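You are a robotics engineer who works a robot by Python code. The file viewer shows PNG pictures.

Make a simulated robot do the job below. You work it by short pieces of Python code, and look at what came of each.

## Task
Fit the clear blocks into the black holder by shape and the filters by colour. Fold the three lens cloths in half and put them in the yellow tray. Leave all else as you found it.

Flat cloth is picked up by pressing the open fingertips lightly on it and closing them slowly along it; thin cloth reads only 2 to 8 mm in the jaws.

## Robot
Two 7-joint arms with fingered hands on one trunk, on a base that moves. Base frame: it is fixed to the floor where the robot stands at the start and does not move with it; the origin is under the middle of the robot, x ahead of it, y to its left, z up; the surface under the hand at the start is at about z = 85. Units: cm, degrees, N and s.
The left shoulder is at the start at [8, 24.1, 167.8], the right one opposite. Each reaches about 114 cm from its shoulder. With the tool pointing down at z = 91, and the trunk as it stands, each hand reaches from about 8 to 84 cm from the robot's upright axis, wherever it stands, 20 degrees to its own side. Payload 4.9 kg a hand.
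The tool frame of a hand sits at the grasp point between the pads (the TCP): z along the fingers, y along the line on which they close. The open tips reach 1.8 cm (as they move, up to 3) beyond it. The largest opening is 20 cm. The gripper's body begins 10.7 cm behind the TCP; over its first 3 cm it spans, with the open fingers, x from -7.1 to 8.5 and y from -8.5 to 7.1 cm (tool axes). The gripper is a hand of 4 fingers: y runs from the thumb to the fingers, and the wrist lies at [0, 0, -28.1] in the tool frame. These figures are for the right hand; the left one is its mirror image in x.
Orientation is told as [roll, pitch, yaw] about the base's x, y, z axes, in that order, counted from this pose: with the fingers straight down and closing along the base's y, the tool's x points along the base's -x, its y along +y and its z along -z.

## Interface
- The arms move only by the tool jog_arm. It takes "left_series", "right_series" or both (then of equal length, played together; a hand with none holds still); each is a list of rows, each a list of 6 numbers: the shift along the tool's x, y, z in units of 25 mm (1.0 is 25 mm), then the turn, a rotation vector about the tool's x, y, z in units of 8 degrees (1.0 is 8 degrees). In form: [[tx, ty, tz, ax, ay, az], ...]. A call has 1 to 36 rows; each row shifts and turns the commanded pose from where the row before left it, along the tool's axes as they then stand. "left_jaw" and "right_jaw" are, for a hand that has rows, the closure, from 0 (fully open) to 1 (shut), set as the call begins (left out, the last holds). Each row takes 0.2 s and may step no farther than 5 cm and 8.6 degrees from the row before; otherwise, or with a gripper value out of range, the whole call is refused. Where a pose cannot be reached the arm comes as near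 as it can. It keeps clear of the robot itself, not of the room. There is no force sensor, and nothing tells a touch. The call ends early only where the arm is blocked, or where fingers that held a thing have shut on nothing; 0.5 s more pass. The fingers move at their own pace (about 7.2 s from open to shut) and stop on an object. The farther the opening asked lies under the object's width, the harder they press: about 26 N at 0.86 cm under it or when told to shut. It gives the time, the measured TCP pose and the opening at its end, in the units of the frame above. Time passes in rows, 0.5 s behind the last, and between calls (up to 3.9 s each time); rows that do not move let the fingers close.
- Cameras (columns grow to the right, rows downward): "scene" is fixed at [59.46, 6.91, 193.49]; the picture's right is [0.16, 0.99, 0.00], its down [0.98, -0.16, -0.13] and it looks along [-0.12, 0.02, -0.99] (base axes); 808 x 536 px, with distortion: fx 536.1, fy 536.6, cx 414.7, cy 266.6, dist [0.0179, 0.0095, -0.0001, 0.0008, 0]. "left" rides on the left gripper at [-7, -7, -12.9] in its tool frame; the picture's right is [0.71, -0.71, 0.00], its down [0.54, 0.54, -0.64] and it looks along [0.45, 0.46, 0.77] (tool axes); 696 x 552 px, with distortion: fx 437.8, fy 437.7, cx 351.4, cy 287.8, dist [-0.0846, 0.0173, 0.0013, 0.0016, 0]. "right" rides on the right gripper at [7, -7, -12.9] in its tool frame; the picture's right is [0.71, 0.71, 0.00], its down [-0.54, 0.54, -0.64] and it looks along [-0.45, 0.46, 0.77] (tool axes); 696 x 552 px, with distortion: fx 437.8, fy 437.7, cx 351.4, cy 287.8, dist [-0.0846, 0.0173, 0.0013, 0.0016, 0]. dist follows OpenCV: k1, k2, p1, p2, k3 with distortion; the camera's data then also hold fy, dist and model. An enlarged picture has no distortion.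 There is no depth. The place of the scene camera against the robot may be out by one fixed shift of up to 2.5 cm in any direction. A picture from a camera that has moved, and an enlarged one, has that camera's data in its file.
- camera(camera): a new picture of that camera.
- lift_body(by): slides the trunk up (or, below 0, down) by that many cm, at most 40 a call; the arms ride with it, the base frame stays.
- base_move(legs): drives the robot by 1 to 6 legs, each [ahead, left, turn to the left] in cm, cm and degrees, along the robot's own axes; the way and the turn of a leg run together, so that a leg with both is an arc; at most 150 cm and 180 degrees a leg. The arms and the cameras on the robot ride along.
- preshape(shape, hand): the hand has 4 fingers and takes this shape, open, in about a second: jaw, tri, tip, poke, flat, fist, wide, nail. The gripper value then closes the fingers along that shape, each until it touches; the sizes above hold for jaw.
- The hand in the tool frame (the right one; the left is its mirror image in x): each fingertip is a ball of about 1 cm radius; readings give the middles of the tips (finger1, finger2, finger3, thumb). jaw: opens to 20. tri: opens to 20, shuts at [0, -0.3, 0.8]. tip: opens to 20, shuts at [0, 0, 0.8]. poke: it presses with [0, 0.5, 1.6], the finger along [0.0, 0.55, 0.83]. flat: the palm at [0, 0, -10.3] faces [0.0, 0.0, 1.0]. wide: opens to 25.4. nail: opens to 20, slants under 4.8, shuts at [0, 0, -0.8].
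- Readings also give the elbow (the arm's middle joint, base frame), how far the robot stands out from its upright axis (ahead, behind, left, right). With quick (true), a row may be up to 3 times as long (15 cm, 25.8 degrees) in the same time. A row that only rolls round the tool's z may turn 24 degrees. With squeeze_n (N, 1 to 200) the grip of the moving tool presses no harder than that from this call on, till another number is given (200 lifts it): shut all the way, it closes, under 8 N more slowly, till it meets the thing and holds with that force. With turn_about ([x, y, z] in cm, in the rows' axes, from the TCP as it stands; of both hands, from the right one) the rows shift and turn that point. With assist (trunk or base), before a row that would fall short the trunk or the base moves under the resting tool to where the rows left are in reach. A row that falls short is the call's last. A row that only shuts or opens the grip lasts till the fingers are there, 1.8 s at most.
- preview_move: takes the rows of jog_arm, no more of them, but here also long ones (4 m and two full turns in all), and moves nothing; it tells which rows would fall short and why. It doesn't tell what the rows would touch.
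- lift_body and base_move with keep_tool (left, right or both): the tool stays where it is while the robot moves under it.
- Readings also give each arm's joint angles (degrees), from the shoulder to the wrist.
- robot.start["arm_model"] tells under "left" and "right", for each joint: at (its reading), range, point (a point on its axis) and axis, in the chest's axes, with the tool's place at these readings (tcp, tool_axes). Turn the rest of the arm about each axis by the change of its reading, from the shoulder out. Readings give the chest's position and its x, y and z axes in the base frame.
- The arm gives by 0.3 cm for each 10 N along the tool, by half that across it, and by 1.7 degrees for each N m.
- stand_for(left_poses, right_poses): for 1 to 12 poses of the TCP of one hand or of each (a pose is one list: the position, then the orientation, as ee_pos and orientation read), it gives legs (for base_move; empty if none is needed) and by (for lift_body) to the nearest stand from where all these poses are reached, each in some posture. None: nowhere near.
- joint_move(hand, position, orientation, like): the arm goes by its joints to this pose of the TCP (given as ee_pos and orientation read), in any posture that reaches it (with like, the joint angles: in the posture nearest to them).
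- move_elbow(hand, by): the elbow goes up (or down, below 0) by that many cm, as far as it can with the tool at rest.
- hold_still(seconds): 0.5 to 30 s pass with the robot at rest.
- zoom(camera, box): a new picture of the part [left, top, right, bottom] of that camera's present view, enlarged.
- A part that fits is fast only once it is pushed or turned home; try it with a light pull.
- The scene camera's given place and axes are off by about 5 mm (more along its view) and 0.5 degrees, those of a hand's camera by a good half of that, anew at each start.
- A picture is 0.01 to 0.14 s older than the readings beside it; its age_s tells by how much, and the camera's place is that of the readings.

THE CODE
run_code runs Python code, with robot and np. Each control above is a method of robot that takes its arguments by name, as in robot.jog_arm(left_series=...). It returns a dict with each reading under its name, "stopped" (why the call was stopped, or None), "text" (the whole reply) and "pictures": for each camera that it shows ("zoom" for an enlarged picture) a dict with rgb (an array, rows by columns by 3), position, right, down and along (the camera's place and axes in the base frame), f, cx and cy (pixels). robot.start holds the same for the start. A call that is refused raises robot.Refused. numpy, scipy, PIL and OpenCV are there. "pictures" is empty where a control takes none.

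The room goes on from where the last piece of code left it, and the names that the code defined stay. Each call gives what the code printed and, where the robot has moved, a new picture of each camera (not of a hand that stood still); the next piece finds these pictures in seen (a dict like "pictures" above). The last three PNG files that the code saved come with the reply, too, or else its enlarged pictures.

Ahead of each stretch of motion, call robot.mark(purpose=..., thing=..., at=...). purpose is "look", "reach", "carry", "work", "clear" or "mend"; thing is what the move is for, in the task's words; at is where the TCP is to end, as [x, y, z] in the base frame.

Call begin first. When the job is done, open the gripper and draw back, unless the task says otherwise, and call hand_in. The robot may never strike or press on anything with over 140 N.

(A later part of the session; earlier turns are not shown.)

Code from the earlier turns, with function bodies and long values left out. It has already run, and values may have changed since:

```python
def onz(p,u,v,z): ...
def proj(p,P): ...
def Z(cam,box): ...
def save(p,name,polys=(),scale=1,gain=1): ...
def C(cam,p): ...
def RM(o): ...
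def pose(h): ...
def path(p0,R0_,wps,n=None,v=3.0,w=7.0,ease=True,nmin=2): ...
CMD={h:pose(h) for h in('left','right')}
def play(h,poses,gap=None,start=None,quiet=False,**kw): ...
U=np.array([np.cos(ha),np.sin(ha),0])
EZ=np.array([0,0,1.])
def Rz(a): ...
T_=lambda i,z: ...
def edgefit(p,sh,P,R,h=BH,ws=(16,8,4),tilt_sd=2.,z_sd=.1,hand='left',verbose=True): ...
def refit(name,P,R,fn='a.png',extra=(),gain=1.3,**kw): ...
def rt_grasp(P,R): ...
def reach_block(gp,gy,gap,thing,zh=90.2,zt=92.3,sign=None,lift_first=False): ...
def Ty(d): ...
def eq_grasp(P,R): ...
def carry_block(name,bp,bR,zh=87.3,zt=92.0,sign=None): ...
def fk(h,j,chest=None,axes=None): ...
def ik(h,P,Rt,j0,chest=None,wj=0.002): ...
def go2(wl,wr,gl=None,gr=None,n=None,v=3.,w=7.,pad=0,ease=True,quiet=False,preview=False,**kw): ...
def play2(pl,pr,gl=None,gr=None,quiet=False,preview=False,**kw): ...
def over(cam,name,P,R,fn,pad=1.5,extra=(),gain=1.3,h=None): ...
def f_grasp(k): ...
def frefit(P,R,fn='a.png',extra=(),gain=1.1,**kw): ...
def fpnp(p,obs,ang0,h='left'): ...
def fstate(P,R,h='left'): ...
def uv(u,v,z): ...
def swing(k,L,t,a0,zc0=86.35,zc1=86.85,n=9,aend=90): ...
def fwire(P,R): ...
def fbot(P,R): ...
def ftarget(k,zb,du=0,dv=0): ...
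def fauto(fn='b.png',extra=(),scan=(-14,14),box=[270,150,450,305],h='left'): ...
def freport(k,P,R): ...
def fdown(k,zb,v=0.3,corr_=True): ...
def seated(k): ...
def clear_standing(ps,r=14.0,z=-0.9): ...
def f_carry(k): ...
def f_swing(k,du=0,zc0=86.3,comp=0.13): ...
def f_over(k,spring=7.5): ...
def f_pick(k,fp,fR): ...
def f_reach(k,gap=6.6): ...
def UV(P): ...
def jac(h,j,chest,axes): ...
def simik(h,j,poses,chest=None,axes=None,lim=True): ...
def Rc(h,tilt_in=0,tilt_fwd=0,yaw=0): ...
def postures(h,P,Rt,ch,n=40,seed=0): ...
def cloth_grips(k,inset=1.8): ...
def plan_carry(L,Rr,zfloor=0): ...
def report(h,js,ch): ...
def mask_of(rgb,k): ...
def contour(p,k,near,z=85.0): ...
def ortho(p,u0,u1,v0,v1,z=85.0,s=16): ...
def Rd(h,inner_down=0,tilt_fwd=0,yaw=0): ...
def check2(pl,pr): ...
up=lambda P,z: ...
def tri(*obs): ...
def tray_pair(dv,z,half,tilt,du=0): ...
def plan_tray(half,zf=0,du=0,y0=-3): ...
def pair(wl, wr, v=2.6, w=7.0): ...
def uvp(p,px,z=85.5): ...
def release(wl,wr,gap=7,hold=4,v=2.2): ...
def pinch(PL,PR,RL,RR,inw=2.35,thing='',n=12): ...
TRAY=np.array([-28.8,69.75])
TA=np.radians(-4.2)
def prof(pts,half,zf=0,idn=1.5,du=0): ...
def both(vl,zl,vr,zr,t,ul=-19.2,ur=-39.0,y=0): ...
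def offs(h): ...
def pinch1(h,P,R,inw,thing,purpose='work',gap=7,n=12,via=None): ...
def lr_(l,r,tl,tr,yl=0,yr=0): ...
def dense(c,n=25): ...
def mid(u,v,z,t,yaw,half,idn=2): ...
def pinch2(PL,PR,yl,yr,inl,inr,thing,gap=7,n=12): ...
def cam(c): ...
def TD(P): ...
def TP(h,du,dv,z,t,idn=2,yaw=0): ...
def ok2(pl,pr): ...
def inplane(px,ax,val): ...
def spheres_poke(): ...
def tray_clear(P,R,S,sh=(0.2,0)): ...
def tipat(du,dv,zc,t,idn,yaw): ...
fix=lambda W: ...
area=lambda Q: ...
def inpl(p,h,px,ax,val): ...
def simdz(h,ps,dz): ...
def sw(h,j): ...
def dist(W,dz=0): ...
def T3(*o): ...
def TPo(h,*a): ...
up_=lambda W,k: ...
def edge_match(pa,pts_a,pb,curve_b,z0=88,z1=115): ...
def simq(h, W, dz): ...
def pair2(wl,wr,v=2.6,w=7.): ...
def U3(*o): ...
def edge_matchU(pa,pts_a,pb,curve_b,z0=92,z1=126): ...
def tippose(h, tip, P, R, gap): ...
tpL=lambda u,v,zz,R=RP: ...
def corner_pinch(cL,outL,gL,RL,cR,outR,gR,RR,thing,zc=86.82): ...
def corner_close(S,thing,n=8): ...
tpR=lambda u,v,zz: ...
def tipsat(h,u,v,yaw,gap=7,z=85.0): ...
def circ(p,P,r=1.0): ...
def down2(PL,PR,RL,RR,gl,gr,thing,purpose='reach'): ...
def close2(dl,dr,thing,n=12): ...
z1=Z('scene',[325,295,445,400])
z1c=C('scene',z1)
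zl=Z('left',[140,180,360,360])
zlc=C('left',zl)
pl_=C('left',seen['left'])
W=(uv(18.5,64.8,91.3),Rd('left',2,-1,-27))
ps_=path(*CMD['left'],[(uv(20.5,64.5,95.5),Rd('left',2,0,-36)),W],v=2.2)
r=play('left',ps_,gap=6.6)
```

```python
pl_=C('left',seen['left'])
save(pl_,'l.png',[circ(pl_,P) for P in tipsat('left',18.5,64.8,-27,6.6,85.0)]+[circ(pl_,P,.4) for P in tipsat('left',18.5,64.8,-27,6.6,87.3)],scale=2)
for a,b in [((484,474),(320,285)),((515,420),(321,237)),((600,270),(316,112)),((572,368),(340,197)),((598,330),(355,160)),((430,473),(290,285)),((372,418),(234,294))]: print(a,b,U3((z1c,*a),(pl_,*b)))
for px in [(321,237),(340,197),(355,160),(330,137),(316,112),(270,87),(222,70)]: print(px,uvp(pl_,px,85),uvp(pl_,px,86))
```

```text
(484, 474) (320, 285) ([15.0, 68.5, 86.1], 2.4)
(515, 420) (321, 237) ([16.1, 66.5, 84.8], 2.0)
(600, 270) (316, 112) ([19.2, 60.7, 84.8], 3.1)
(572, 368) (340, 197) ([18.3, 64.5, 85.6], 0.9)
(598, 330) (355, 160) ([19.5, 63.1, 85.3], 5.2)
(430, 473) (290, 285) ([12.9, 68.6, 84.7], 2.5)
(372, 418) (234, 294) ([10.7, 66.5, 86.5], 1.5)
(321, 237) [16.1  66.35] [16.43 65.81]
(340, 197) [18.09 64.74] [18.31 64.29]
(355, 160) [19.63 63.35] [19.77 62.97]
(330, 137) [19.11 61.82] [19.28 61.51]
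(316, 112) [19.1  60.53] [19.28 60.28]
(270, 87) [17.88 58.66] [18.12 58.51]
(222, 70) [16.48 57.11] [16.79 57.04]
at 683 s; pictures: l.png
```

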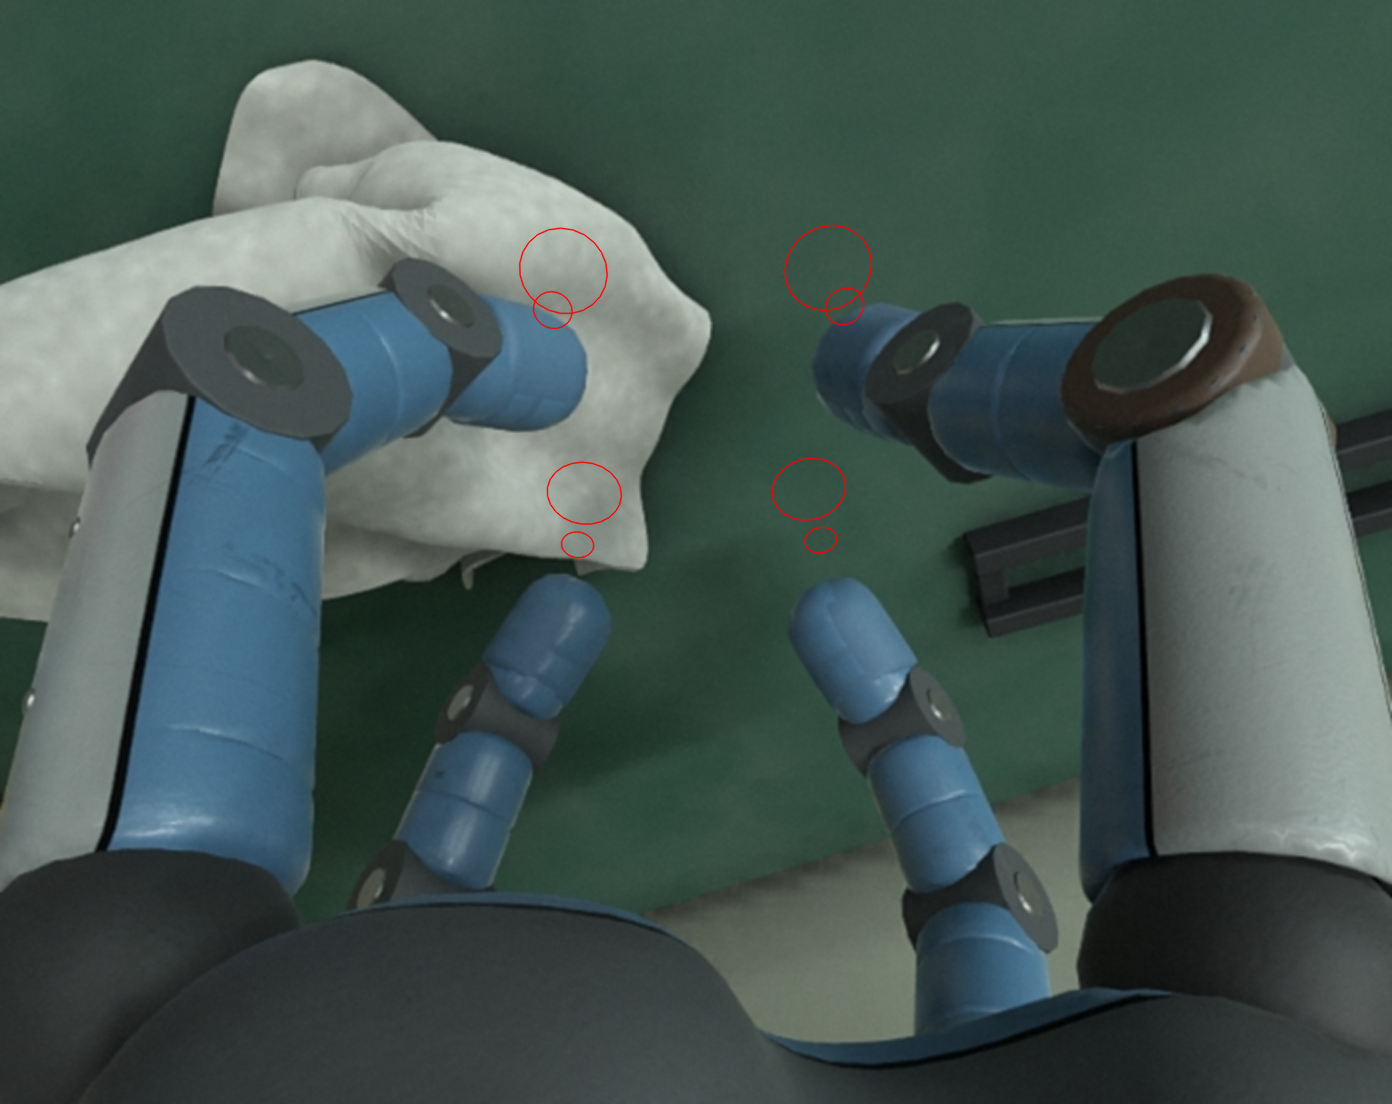

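```python
PL=uv(18.75,64.7,86.86)-offs('left');RL=Rd('left',2,-1,-27)
robot.mark(purpose='reach',thing='white lens cloth',at=[float(x) for x in PL])
r=play('left',path(*CMD['left'],[(PL+2.5*EZ,RL),(PL,RL)],v=1.0))
```

```text
left t 684.7 pos [67.09, 6.34, 87.1] ori [-2.0, 0.4, -172.7] gap 6.75 | cmd [67.11  6.42 86.8 ] [  -2.12    0.71 -172.79] 
  j [-5.5, 22.1, -18.2, 72.4, 4.8, -94.0, -60.0] elbow [28.2, 20.9, 116.9] tips [[-4.25, 0.02, 0.77], [0.02, 4.21, 0.82], [4.29, -0.01, 0.69], [0.02, -4.31, 0.79]] stopped None
at 685 s; pictures: scene, left
```

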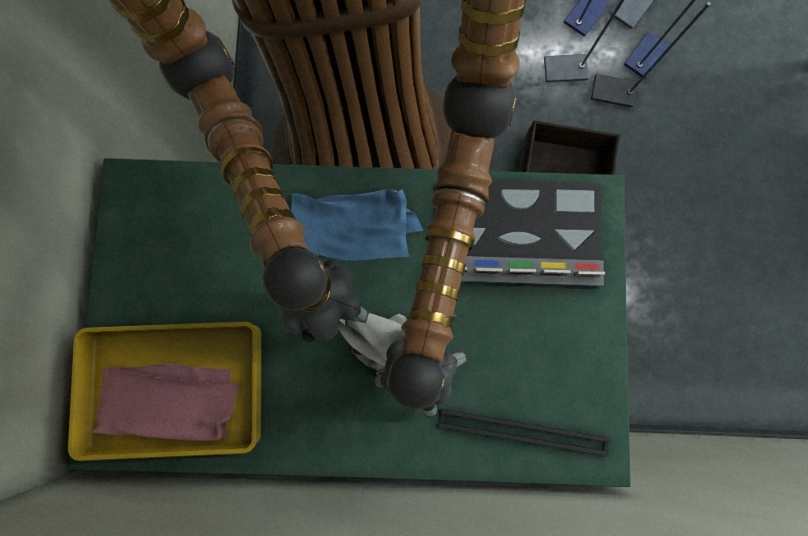

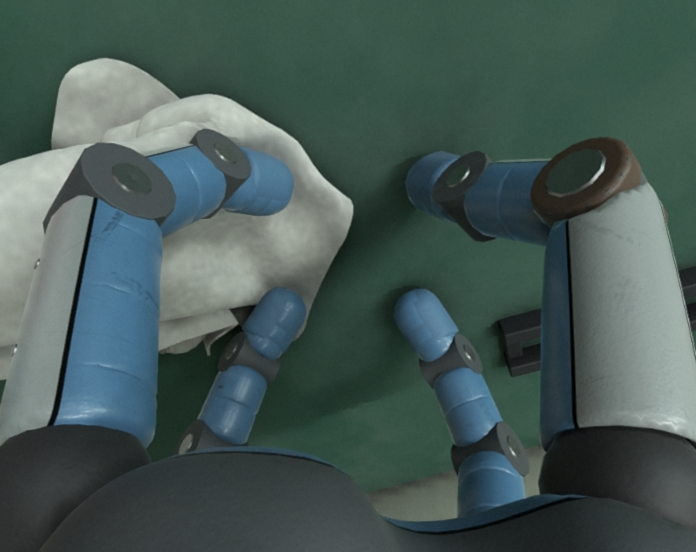

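```python
def close1(h,d,thing,n=12,sq=18):
    P,R=CMD[h];robot.mark(purpose='work',thing=thing,at=[float(x) for x in P+d])
    k=np.r_[np.arange(1,n+1)/n,1,1,1,1,1];zz=np.r_[np.zeros(n-1),.1,.2,.3,.4,.4,.4]
    return play(h,[(P+d*t+z*EZ,R) for t,z in zip(k,zz)],gap=0,squeeze_n=sq)
r=close1('left',-(Rz(-27)@U)*2.6,'white lens cloth')
pa=cam('left');save(pa,'a.png')
W=(CMD['left'][0]+3.5*EZ,CMD['left'][1])
robot.mark(purpose='carry',thing='white lens cloth',at=[float(x) for x in W[0]])
r=play('left',path(*CMD['left'],[W],v=1.2))
```

```text
left t 688.4 pos [65.5, 4.27, 87.34] ori [-2.2, 0.6, -172.7] gap 0.0 | cmd [65.52  4.37 87.2 ] [  -2.12    0.71 -172.79] 
  j [-7.1, 20.9, -18.9, 74.7, 4.4, -95.0, -57.6] elbow [27.2, 20.4, 116.5] tips [[-1.08, -0.13, 1.11], [-0.1, 1.38, 0.82], [1.03, 0.01, 1.16], [-0.01, -0.79, 1.01]] stopped None
left t 689.8 pos [65.54, 4.27, 90.79] ori [-2.2, 0.6, -172.7] gap 0.0 | cmd [65.52  4.37 90.7 ] [  -2.12    0.71 -172.79] 
  j [-6.8, 21.0, -18.8, 79.3, 4.5, -99.7, -57.6] elbow [27.4, 20.5, 116.5] tips [[-1.07, -0.05, 1.03], [-0.1, 1.38, 0.82], [0.98, 0.09, 1.15], [-0.01, -0.79, 1.01]] stopped None
at 690 s; pictures: scene, left, a.png
```

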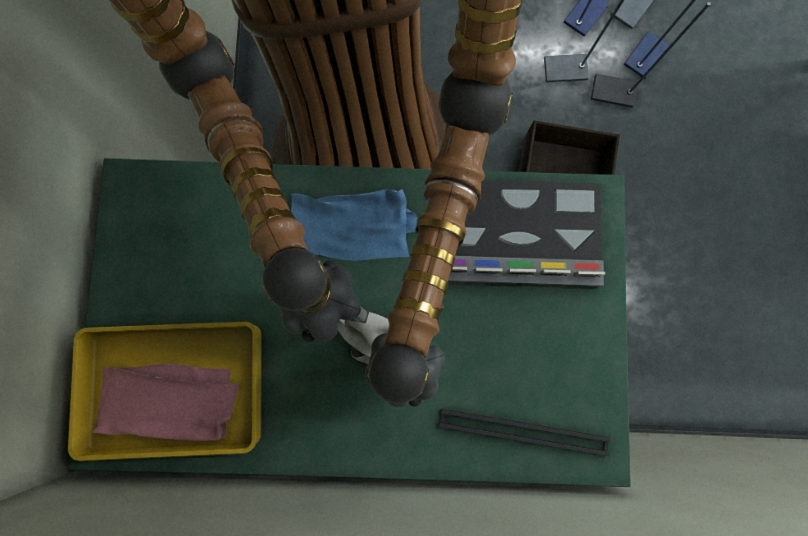

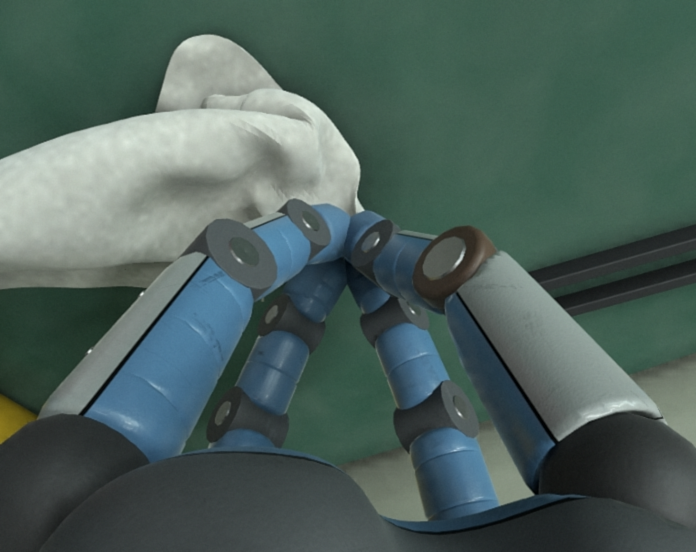

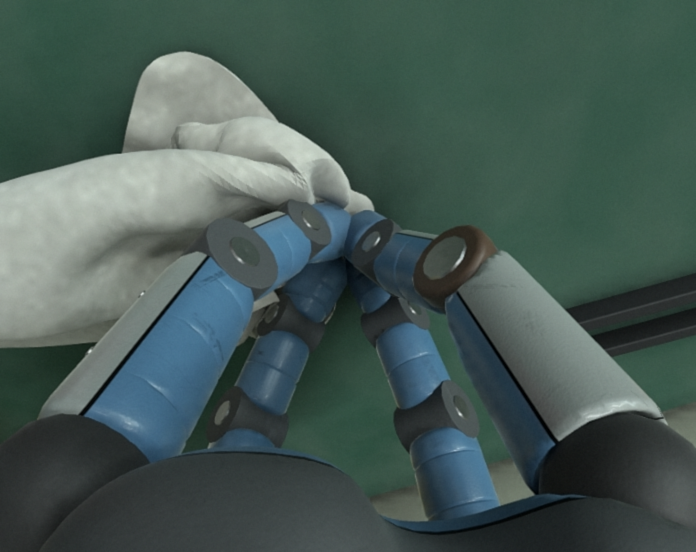

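```python
def mid2(u,v,z,t,yaw,half,yl,yr,dz=0,idn=2):
    a_=np.radians(-yaw);d=np.array([np.cos(a_),np.sin(a_)])*half
    return (uv(u+d[0],v+d[1],z+dz/2),Rd('left',idn,t,yl)),(uv(u-d[0],v-d[1],z-dz/2),Rd('right',idn,t,yr))
a=mid2(9,59.5,98,6,-22,9.0,-20,20,-2);b=mid2(8,60,106,14,-8,9.3,-8,8);c=mid2(7,60.5,113.5,22,0,9.5,0,0)
pl,pr=pair([a[0],b[0],c[0]],[a[1],b[1],c[1]],v=1.8)
if ok2(pl,pr):
    robot.mark(purpose='carry',thing='white lens cloth',at=[float(x) for x in c[0][0]])
    r=play2(pl,pr)
```

```text
left t 695.7 pos [62.52, 4.91, 113.62] ori [14.7, 16.7, -143.2] gap 0.0 | cmd [ 62.52   4.91 113.5 ] [  14.64   16.72 -143.21] 
  j [-8.3, 14.0, -16.4, 120.0, -3.5, -112.3, -32.5] elbow [22.3, 20.9, 114.5] tips [[-1.16, 0.07, 0.97], [-0.14, 1.04, 0.84], [0.95, 0.28, 1.23], [0.03, -0.66, 0.92]] stopped None
right t 695.7 pos [58.91, -13.77, 113.55] ori [14.7, -16.8, -58.4] gap 0.0 | cmd [ 58.97 -13.75 113.5 ] [ 14.64 -16.72 -58.31] 
  j [-48.5, 9.6, 33.0, 127.3, -18.3, -114.6, -29.3] elbow [16.9, -17.3, 113.4] tips [[0.83, 0.6, 1.12], [0.09, 1.9, 0.24], [-0.63, 0.72, 1.12], [0.02, -0.52, 1.09]] stopped None
at 696 s; pictures: scene, right, left
```

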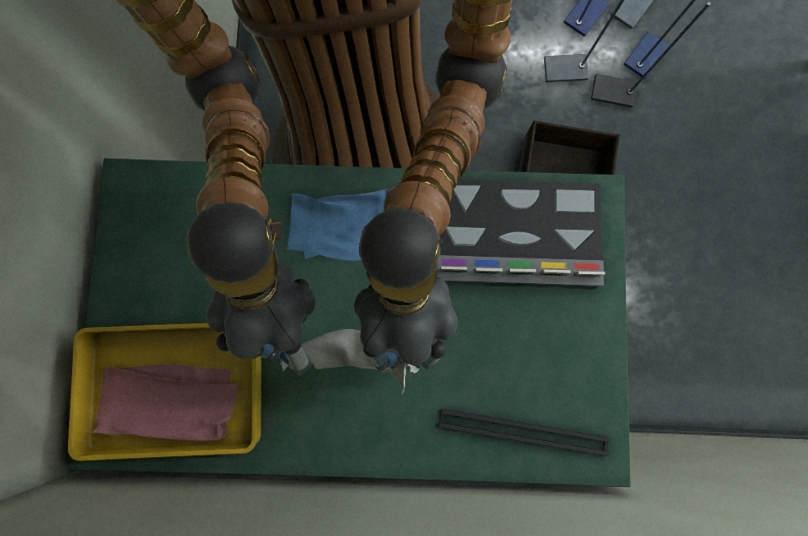

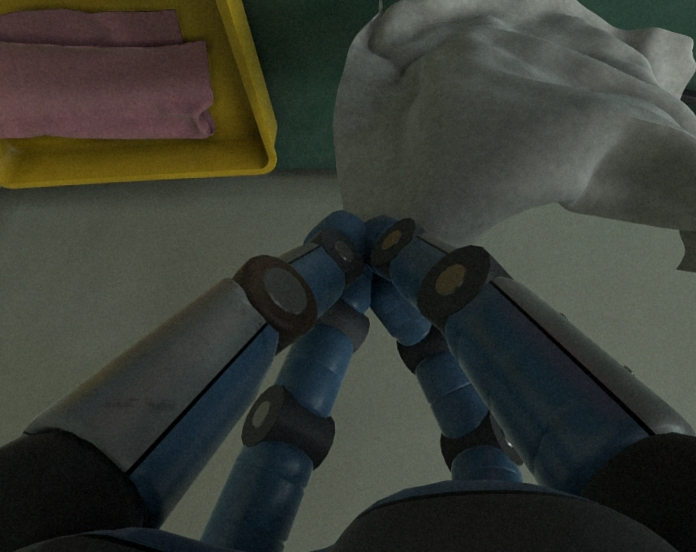

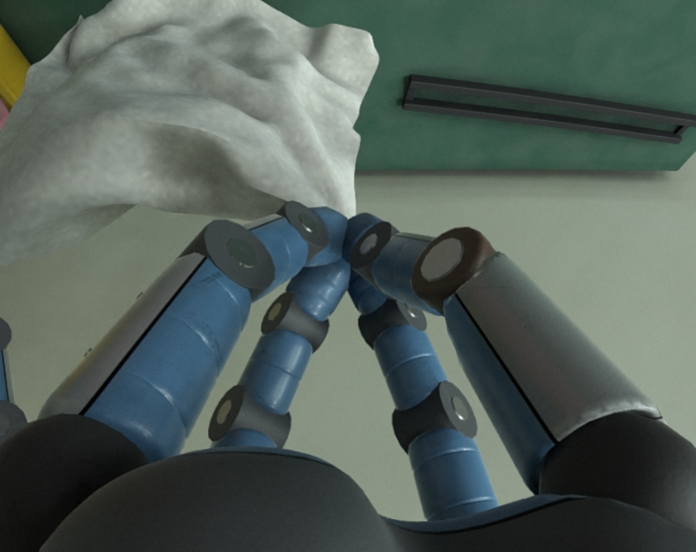

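```python
z1=Z('scene',[260,300,440,420]);save(z1,'z1.png',gain=1.3);z1c=C('scene',z1)
zl=Z('left',[0,0,400,290]);save(zl,'zl.png',gain=1.1);zlc=C('left',zl)
zr=Z('right',[310,0,696,290]);save(zr,'zr.png',gain=1.7);zrc=C('right',zr)
```

```text
at 699 s; pictures: z1.png, zl.png, zr.png
```

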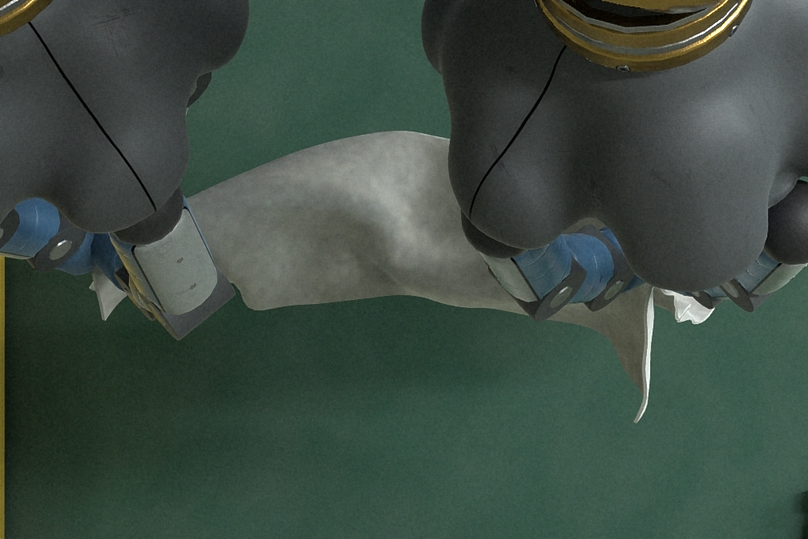

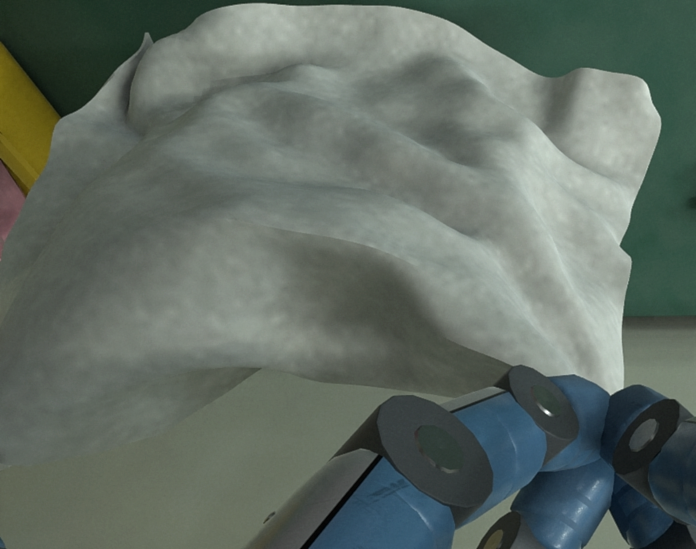

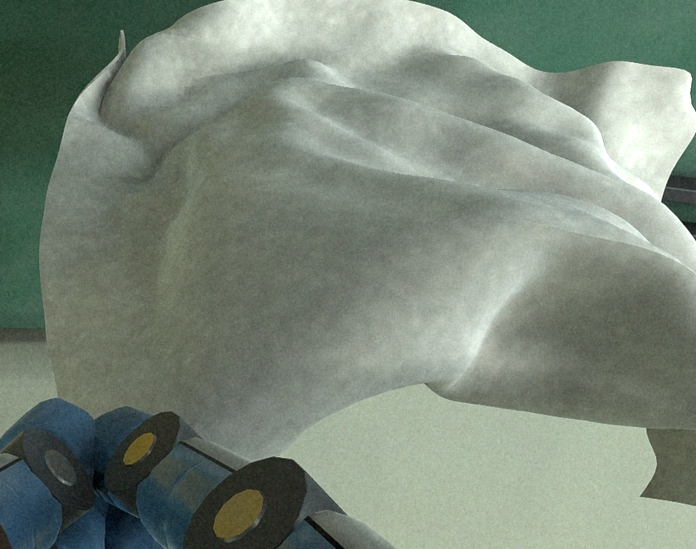

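```python
for nm,a,b in [('TR spike',(147,33),(122,31)),('TL a',(645,80),(690,70)),('TL b',(583,68),(610,62)),('notch',(555,78),(552,73)),('right edge kink',(57,122),(75,100)),('top edge notch',(262,368),(427,383)),('bump',(310,66),(310,60)),('bump2',(445,55),(450,55))]:
    print(nm,U3((zlc,*a),(zrc,*b)))
print('BL',U3((z1c,637,422),(zrc,641,495)))
print('TL',U3((z1c,700,322),(zlc,645,80)),U3((z1c,714,308),(zlc,660,120)))
print(UV(pose('left')[0]),UV(pose('right')[0]))
```

```text
TR spike ([-1.6, 62.4, 91.4], 5.2)
TL a ([18.3, 62.2, 94.6], 3.5)
TL b ([15.9, 62.3, 93.8], 0.5)
notch ([14.8, 63.4, 92.7], 0.4)
right edge kink ([-3.3, 62.1, 97.0], 6.6)
top edge notch ([6.5, 62.2, 108.7], 0.1)
bump ([5.2, 62.3, 93.6], 1.3)
bump2 ([10.5, 62.4, 93.0], 3.9)
BL ([15.7, 67.5, 108.8], 3.8)
TL ([18.3, 65.1, 90.0], 9.1) ([18.8, 64.3, 94.2], 7.5)
[ 16.5   60.5  113.62] [ -2.53  60.45 113.55]
at 699 s; pictures: none, as the robot has not moved
```

```python
HW=10.1
def PP(l,r_,t,yaw=0,du=0): return TPo('left',HW+du,l[0],l[1],t,2,yaw),TPo('right',-HW+du,r_[0],r_[1],t,2,yaw)
a=mid2(-3,64,115,24,2,9.9,2,2,-2.2);b=mid2(-18,71,115.2,25,4,10.05,4,4,-2.4);c=PP((6.0,113.2),(6.0,115.6),25);d=PP((6.5,108.0),(6.5,110.5),23)
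for W in (b[0],c[0],d[0],PP((1,89),(3.7,89),12)[0],PP((-5.5,91),(-7,92.6),10)[0]): print(dist(W))
pl,pr=pair([a[0],b[0],c[0],d[0]],[a[1],b[1],c[1],d[1]],v=2.2)
check2(pl,pr);print(len(pl),ok2(pl,pr))
```

```text
67.5
77.1
79.4
85.9
81.2
left j3 -21..-17 j4min 56 j6min -112 j7 -32..2 elbowU 8..25 elbow r min 31 zmin 115 wristU min -20
right j3 34..48 j4min 103 j6min -114 j7 -82..-31 elbowU -17..-14 elbow r min 24 zmin 114 wristU min -38
23 True
at 701 s; pictures: scene
```

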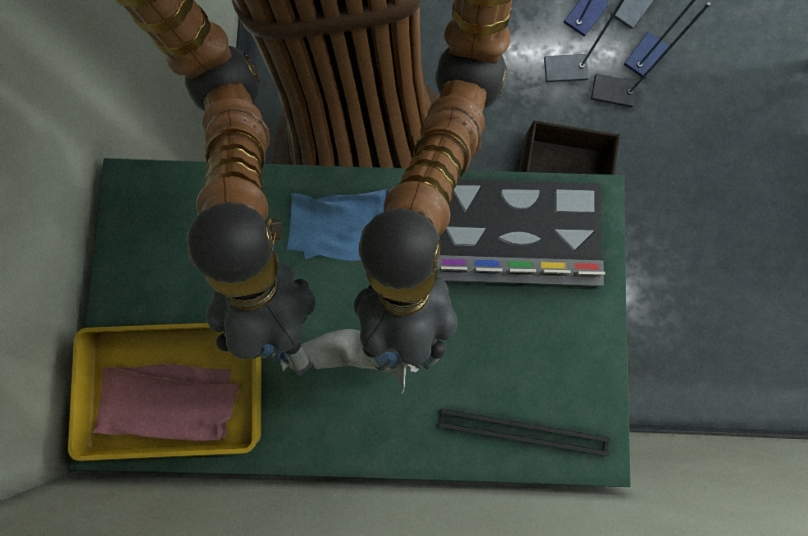

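```python
zt=Z('scene',[60,300,290,470]);ztc=C('scene',zt)
a_=np.array([np.cos(TA),np.sin(TA)]);n_=np.array([-a_[1],a_[0]])
def tray_pt(du,dv,z): c_=TRAY+du*a_+dv*n_;return uv(c_[0],c_[1],z)
def tray_poly(p,hu,hv,z): return proj(p,[tray_pt(sx*hu,sy*hv,z) for sx,sy in[(-1,-1),(1,-1),(1,1),(-1,1)]])
save(zt,'zt.png',[tray_poly(ztc,16.3,12,90),tray_poly(ztc,17.5,13.2,90)],gain=1.3)
robot.mark(purpose='carry',thing='white lens cloth',at=[float(x) for x in d[0][0]])
r=play2(pl,pr)
```

```text
left t 709.1 pos [70.66, -32.03, 107.8] ori [15.3, 17.4, -138.6] gap 0.0 | cmd [ 70.64 -31.95 107.7 ] [  15.41   17.4  -138.78] 
  j [-37.6, 46.3, -20.4, 58.8, -3.6, -88.7, 2.5] elbow [34.8, 1.7, 128.8] tips [[-1.16, 0.07, 0.97], [-0.14, 1.04, 0.84], [0.95, 0.28, 1.23], [0.03, -0.66, 0.92]] stopped None
right t 709.1 pos [68.54, -52.09, 110.58] ori [15.6, -17.3, -54.5] gap 0.0 | cmd [ 68.57 -52.05 110.62] [ 15.41 -17.4  -54.34] 
  j [-8.4, 26.4, 46.3, 105.2, -8.7, -102.3, -79.5] elbow [30.7, -23.6, 118.1] tips [[0.83, 0.6, 1.12], [0.09, 1.9, 0.24], [-0.63, 0.72, 1.12], [0.02, -0.52, 1.09]] stopped None
at 709 s; pictures: scene, right, left, zt.png
```

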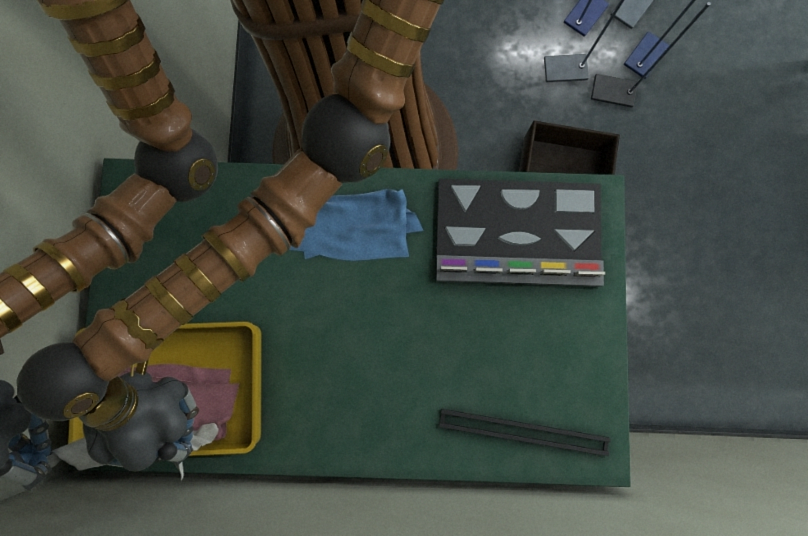

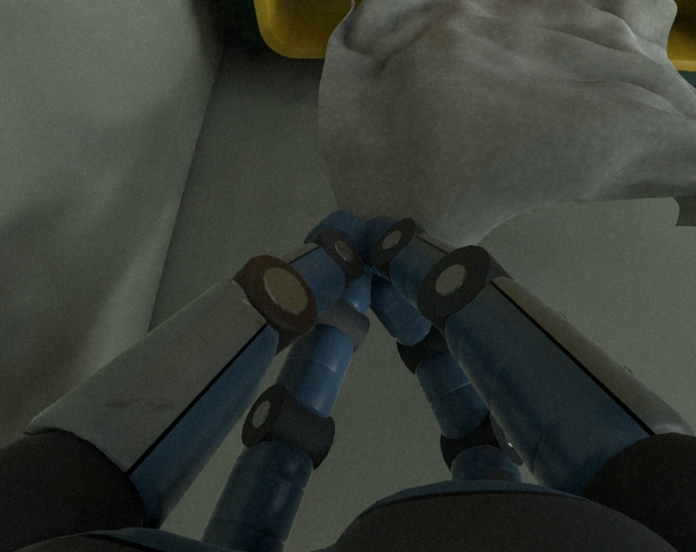

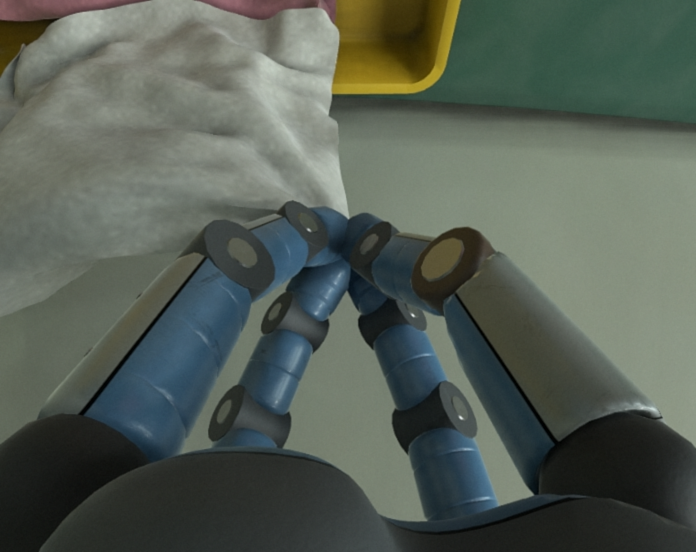

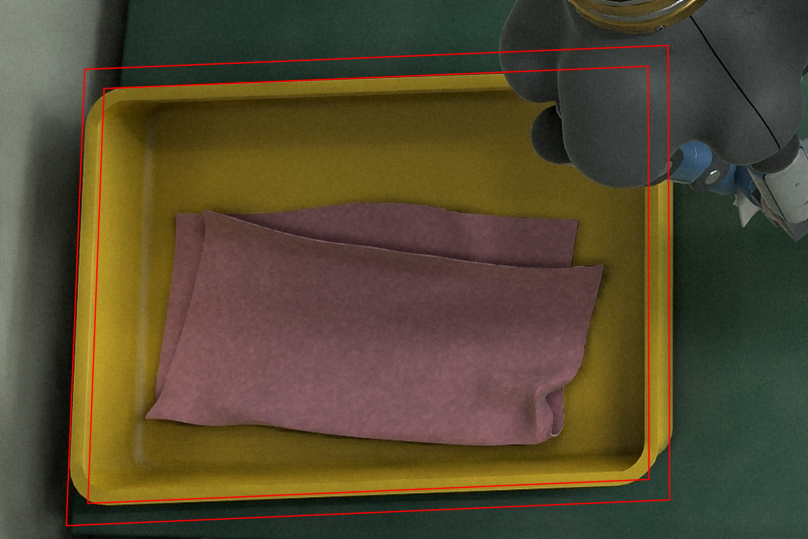

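```python
z1=Z('scene',[40,380,280,500]);save(z1,'z1.png',gain=1.5);z1c=C('scene',z1)
zl=Z('left',[0,0,380,200]);save(zl,'zl.png',gain=1.2);zlc=C('left',zl)
zr=Z('right',[310,0,696,200]);save(zr,'zr.png',gain=2);zrc=C('right',zr)
for px in [(148,417),(540,443),(300,425),(600,266),(578,220),(178,213)]: print(px,TD(onz(ztc,*px,85.5)))
for px in [(300,97),(300,80),(300,497),(300,484),(400,462)]: print(px,TD(onz(ztc,*px,90)),TD(onz(ztc,*px,85.1)))
```

```text
(148, 417) [-15.6   7.9]
(540, 443) [ 8.4 10.5]
(300, 425) [-6.3  8.8]
(600, 266) [12.  0.]
(578, 220) [10.6 -2.8]
(178, 213) [-14.1  -4.3]
(300, 97) [ -4.5 -11. ] [ -7.  -11.1]
(300, 80) [ -4.5 -12. ] [ -7.  -12.2]
(300, 497) [-4.  12.2] [-6.4 13.1]
(300, 484) [-4.  11.4] [-6.4 12.4]
(400, 462) [ 1.8 10.4] [-0.3 11.3]
at 712 s; pictures: z1.png, zl.png, zr.png
```

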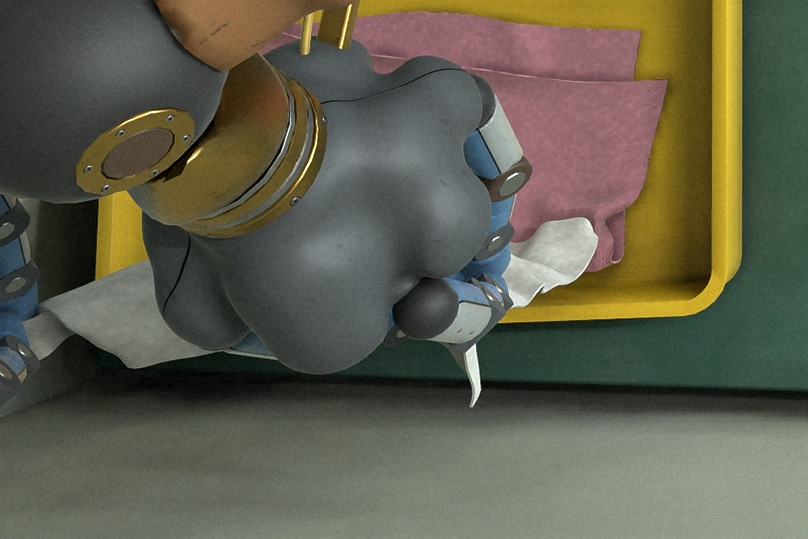

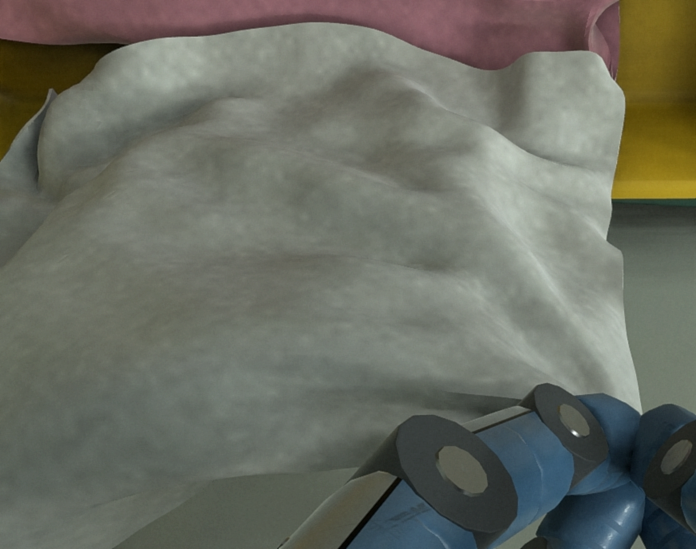

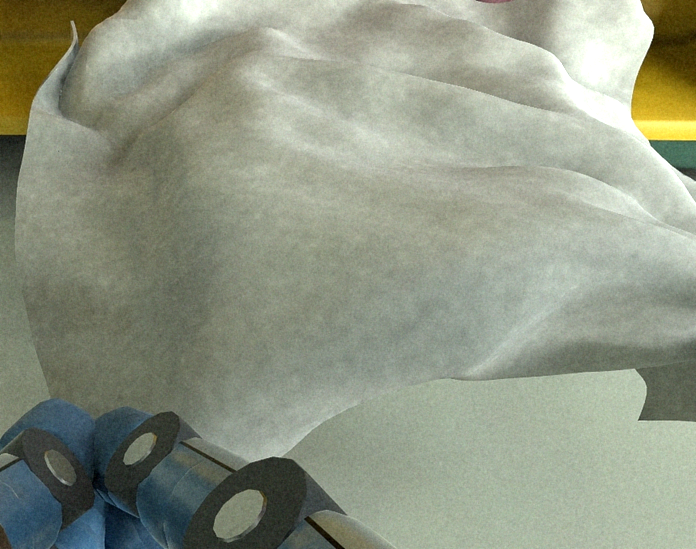

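```python
print('TL',T3((z1c,585,218),(zlc,598,52)),T3((z1c,598,238),(zlc,624,93)),T3((z1c,545,223),(zlc,527,54)),T3((z1c,525,242),(zlc,495,70)),T3((zlc,495,70),(zrc,495,4)),T3((zlc,624,93),(zrc,654,28)))
print('TR',T3((zlc,52,89),(zrc,73,21)),T3((zlc,40,180),(zrc,62,112)))
print('bumps',T3((zlc,232,99),(zrc,272,28)),T3((zlc,385,68),(zrc,390,3)))
print('BL',T3((z1c,472,407),(zrc,639,419)))
```

```text
TL ([9.1, 6.9], 89.69, 1.0) ([10.0, 7.9], 90.31, 0.1) ([6.6, 7.2], 89.18, 0.7) ([5.3, 8.3], 88.35, 0.2) ([5.1, 8.8], 87.41, 1.5) ([10.0, 8.3], 89.77, 0.2)
TR ([-11.0, 8.8], 88.5, 0.7) ([-11.4, 10.2], 91.68, 1.2)
bumps ([-3.8, 8.1], 90.26, 1.0) ([1.0, 8.6], 87.61, 0.5)
BL ([8.7, 13.5], 103.19, 0.7)
at 712 s; pictures: none, as the robot has not moved
```

```python
cr=np.array([(270,462),(290,455),(320,428),(350,405),(390,388),(430,380),(470,378),(550,374),(630,369),(696,365)],float)
cl=np.array([(115,548),(160,510),(200,480),(260,473),(330,468),(365,465)],float)
def emU(pa,a,pb,curve,fn=T3):
    s_=np.r_[0,np.cumsum(np.linalg.norm(np.diff(curve,axis=0),axis=1))];best=None
    for t in np.linspace(0,s_[-1],150):
        b=(np.interp(t,s_,curve[:,0]),np.interp(t,s_,curve[:,1]));o=fn((pa,*a),(pb,*b))
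        if best is None or o[-1]<best[0][-1]: best=(o,np.round(b))
    return best
for a in [(75,335),(100,350),(130,367),(180,360),(225,352),(440,345),(460,370)]:
    print(a,emU(z1c,a,zrc,cr),emU(z1c,a,zlc,cl))
print(T3((zlc,200,480),(zrc,470,378)),T3((zlc,200,480),(zrc,430,380)))
print(TD(pose('left')[0]),TD(pose('right')[0]))
```

```text
(75, 335) (([-5.9, 8.0], 109.01, 13.3), array([270., 462.])) (([-5.3, 9.1], 107.74, 79.1), array([115., 548.]))
(100, 350) (([-5.5, 9.0], 108.23, 6.7), array([270., 462.])) (([-5.1, 9.7], 107.27, 48.9), array([115., 548.]))
(130, 367) (([-4.9, 10.1], 107.3, 0.3), array([273., 461.])) (([-4.9, 10.3], 106.76, 15.4), array([115., 548.]))
(180, 360) (([-3.4, 10.2], 106.08, 0.1), array([321., 427.])) (([-3.6, 10.2], 105.73, 0.1), array([154., 515.]))
(225, 352) (([-1.9, 10.1], 105.04, 0.3), array([367., 398.])) (([-2.2, 10.2], 104.59, 0.0), array([214., 478.]))
(440, 345) (([7.3, 10.5], 103.42, 0.1), array([660., 367.])) (([4.5, 10.4], 103.36, 86.8), array([365., 465.]))
(460, 370) (([7.8, 12.0], 102.31, 0.2), array([633., 369.])) (([4.5, 11.7], 102.41, 98.1), array([365., 465.]))
([-0.6, 7.2], 106.52, 1.8) ([-1.1, 8.1], 105.99, 0.7)
[10.1  6.4] [-10.1   6.6]
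at 712 s; pictures: none, as the robot has not moved
```

```python
pts=[((6.0,105.0),(6.0,108.7),23),((4.3,102.7),(4.2,106.4),23),((0.8,98.8),(0.3,102.0),22),((-3.0,95.0),(-4.0,97.2),21),((-5.9,92.2),(-7.6,93.2),20)]
W=[PP(*p,du=0.3) for p in pts]
pl,pr=pair([w[0] for w in W],[w[1] for w in W],v=1.5)
check2(pl,pr)
if ok2(pl,pr):
    robot.mark(purpose='work',thing='white lens cloth',at=[float(x) for x in W[-1][0][0]])
    r=play2(pl,pr)
```

```text
left j3 -22..-20 j4min 56 j6min -87 j7 2..10 elbowU 8..10 elbow r min 28 zmin 121 wristU min -21
right j3 46..51 j4min 104 j6min -101 j7 -79..-69 elbowU -24..-18 elbow r min 29 zmin 112 wristU min -39
left t 718.5 pos [58.3, -30.35, 92.06] ori [13.2, 15.4, -139.2] gap 0.0 | cmd [ 58.35 -30.23  91.9 ] [  13.11   15.37 -139.43] 
  j [-40.7, 31.5, -22.3, 63.3, -6.2, -82.5, 10.3] elbow [27.1, 5.6, 120.7] tips [[-1.16, 0.07, 0.97], [-0.14, 1.04, 0.84], [0.95, 0.28, 1.23], [0.03, -0.66, 0.92]] stopped None
right t 718.5 pos [54.56, -50.16, 93.26] ori [13.4, -15.5, -53.6] gap 0.0 | cmd [ 54.6  -50.15  93.32] [ 13.11 -15.37 -53.69] 
  j [-15.8, -2.3, 47.6, 108.1, 8.3, -87.1, -68.6] elbow [9.9, -26.7, 112.0] tips [[0.83, 0.6, 1.12], [0.09, 1.9, 0.24], [-0.63, 0.72, 1.12], [0.02, -0.52, 1.09]] stopped None
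at 719 s; pictures: scene, right, left
```

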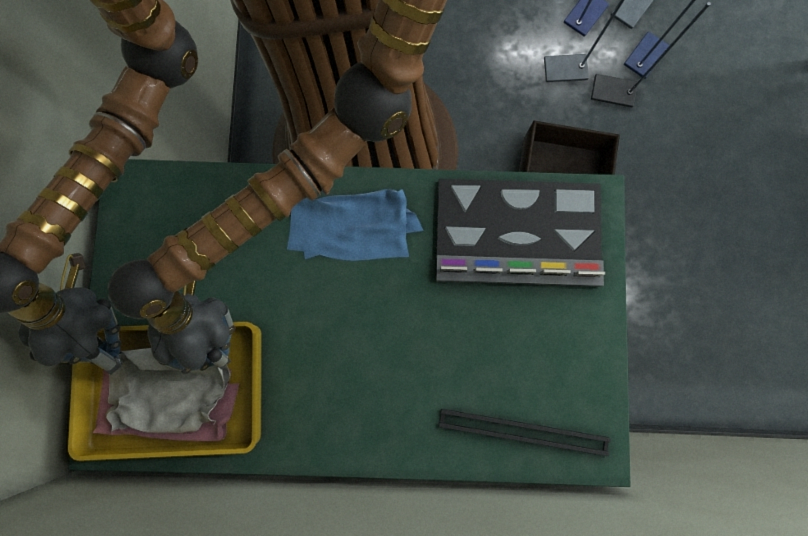

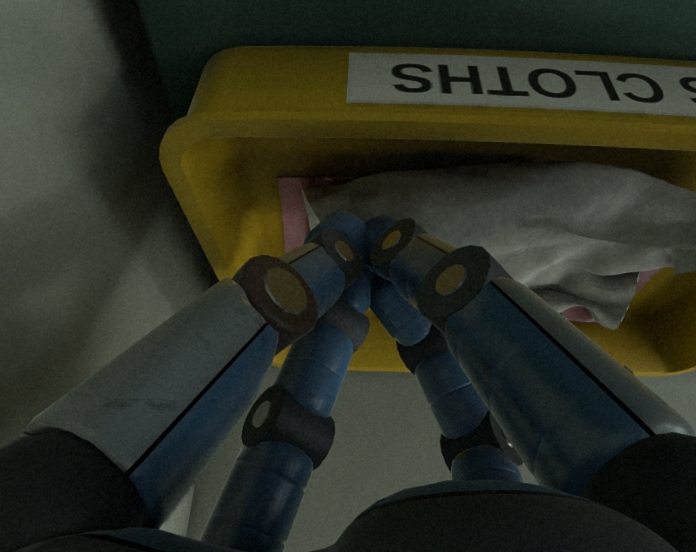

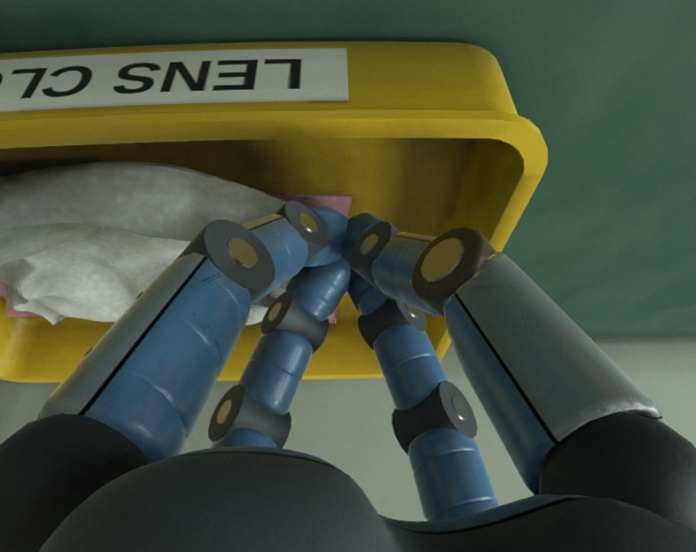

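```python
zt=Z('scene',[75,335,255,455]);ztc=C('scene',zt);save(zt,'zt.png',gain=1.6)
zl=Z('left',[0,140,360,350]);save(zl,'zl.png',gain=1.3);zlc=C('left',zl)
zr=Z('right',[260,140,696,350]);save(zr,'zr.png',gain=2);zrc=C('right',zr)
```

```text
at 722 s; pictures: zt.png, zl.png, zr.png
```

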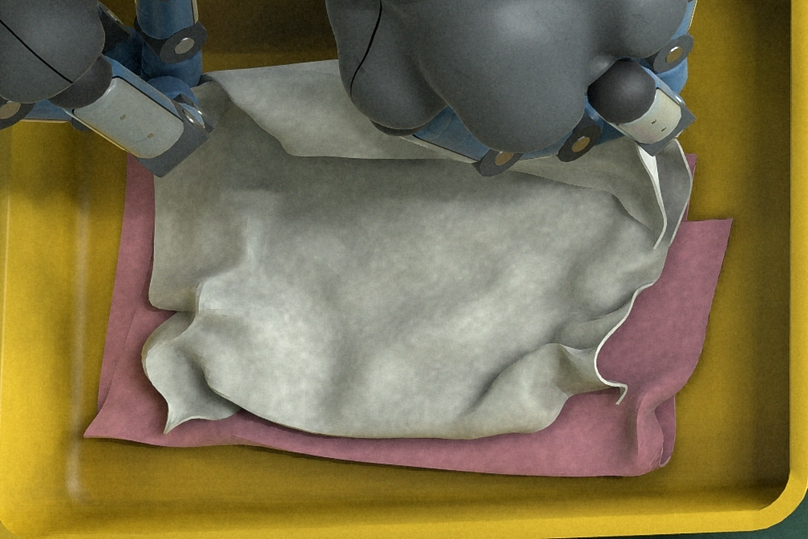

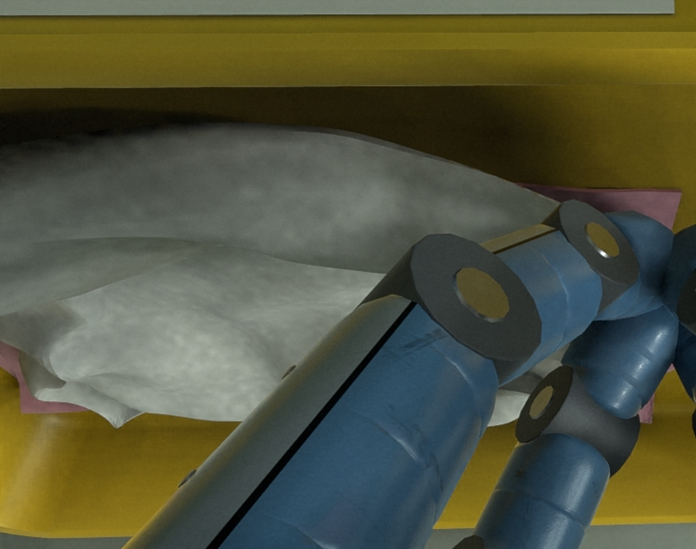

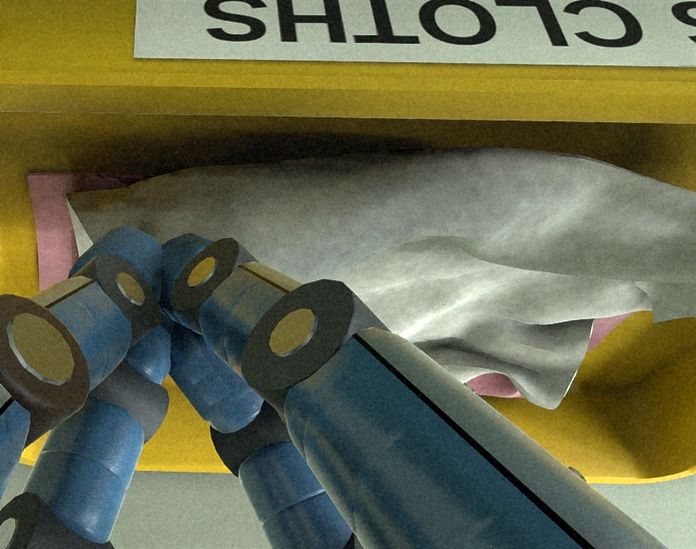

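```python
print('TR',T3((ztc,167,432),(zlc,117,427)))
print('TL',T3((ztc,618,404),(zrc,557,408)),T3((ztc,626,388),(zrc,570,390)))
print('BL',T3((ztc,655,248),(zrc,652,320)))
for px in [(143,355),(150,300),(152,180),(240,410),(320,433),(450,437),(545,430),(570,395),(690,180),(665,270)]: print(px,TD(onz(ztc,*px,86)))
print('top edge',T3((ztc,290,155),(zlc,215,245)),T3((ztc,290,155),(zrc,300,275)))
print(TD(pose('left')[0]),TD(pose('right')[0]))
```

```text
TR ([-11.0, 7.8], 87.4, 3.4)
TL ([8.6, 7.0], 88.73, 3.8) ([8.9, 6.4], 88.22, 6.7)
BL ([9.6, 0.9], 87.59, 1.0)
(143, 355) [-13.    4.7]
(150, 300) [-12.8   2.3]
(152, 180) [-12.8  -2.8]
(240, 410) [-8.8  7.1]
(320, 433) [-5.3  8.2]
(450, 437) [0.3 8.6]
(545, 430) [4.4 8.5]
(570, 395) [5.4 7.1]
(690, 180) [10.6 -1.8]
(665, 270) [9.5 2. ]
top edge ([-3.9, -3.2], 87.8, 82.0) ([-5.2, -3.7], 89.27, 1.9)
[10.3 -6.1] [-9.8 -7.5]
at 722 s; pictures: none, as the robot has not moved
```

```python
pts=[((-3.6,92.7),(-2,93.7),29,0),((-1.4,91.6),(2,92.1),30,-.3),((-0.7,90.5),(3.5,90.7),28,-.4)]
W=[PP(*p[:3],du=p[3]) for p in pts]
pl,pr=pair([w[0] for w in W],[w[1] for w in W],v=1.3)
check2(pl,pr)
if ok2(pl,pr):
    robot.mark(purpose='work',thing='white lens cloth',at=[float(x) for x in W[-1][0][0]])
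    r=play2(pl,pr)
    zt=Z('scene',[65,345,255,470]);ztc=C('scene',zt);save(zt,'zt.png',gain=1.6)
```

```text
left j3 -25..-22 j4min 51 j6min -81 j7 10..14 elbowU 9..11 elbow r min 27 zmin 120 wristU min -21
right j3 48..49 j4min 92 j6min -86 j7 -76..-69 elbowU -24..-21 elbow r min 29 zmin 112 wristU min -39
left t 726.4 pos [63.43, -31.63, 90.39] ori [19.3, 20.9, -137.5] gap 0.0 | cmd [ 63.44 -31.52  90.2 ] [  19.37   20.72 -137.49] 
  j [-41.2, 35.0, -23.9, 53.2, -11.6, -71.6, 14.0] elbow [28.5, 4.0, 122.4] tips [[-1.16, 0.07, 0.97], [-0.14, 1.04, 0.84], [0.95, 0.28, 1.23], [0.03, -0.66, 0.92]] stopped None
right t 726.4 pos [65.48, -52.08, 90.8] ori [19.7, -20.6, -55.6] gap 0.0 | cmd [ 65.54 -52.11  90.82] [ 19.37 -20.72 -55.63] 
  j [-14.4, 10.2, 51.5, 92.9, 5.2, -74.0, -76.7] elbow [18.9, -24.6, 113.3] tips [[0.83, 0.6, 1.12], [0.09, 1.9, 0.24], [-0.63, 0.72, 1.12], [0.02, -0.52, 1.09]] stopped None
at 727 s; pictures: scene, right, left, zt.png
```

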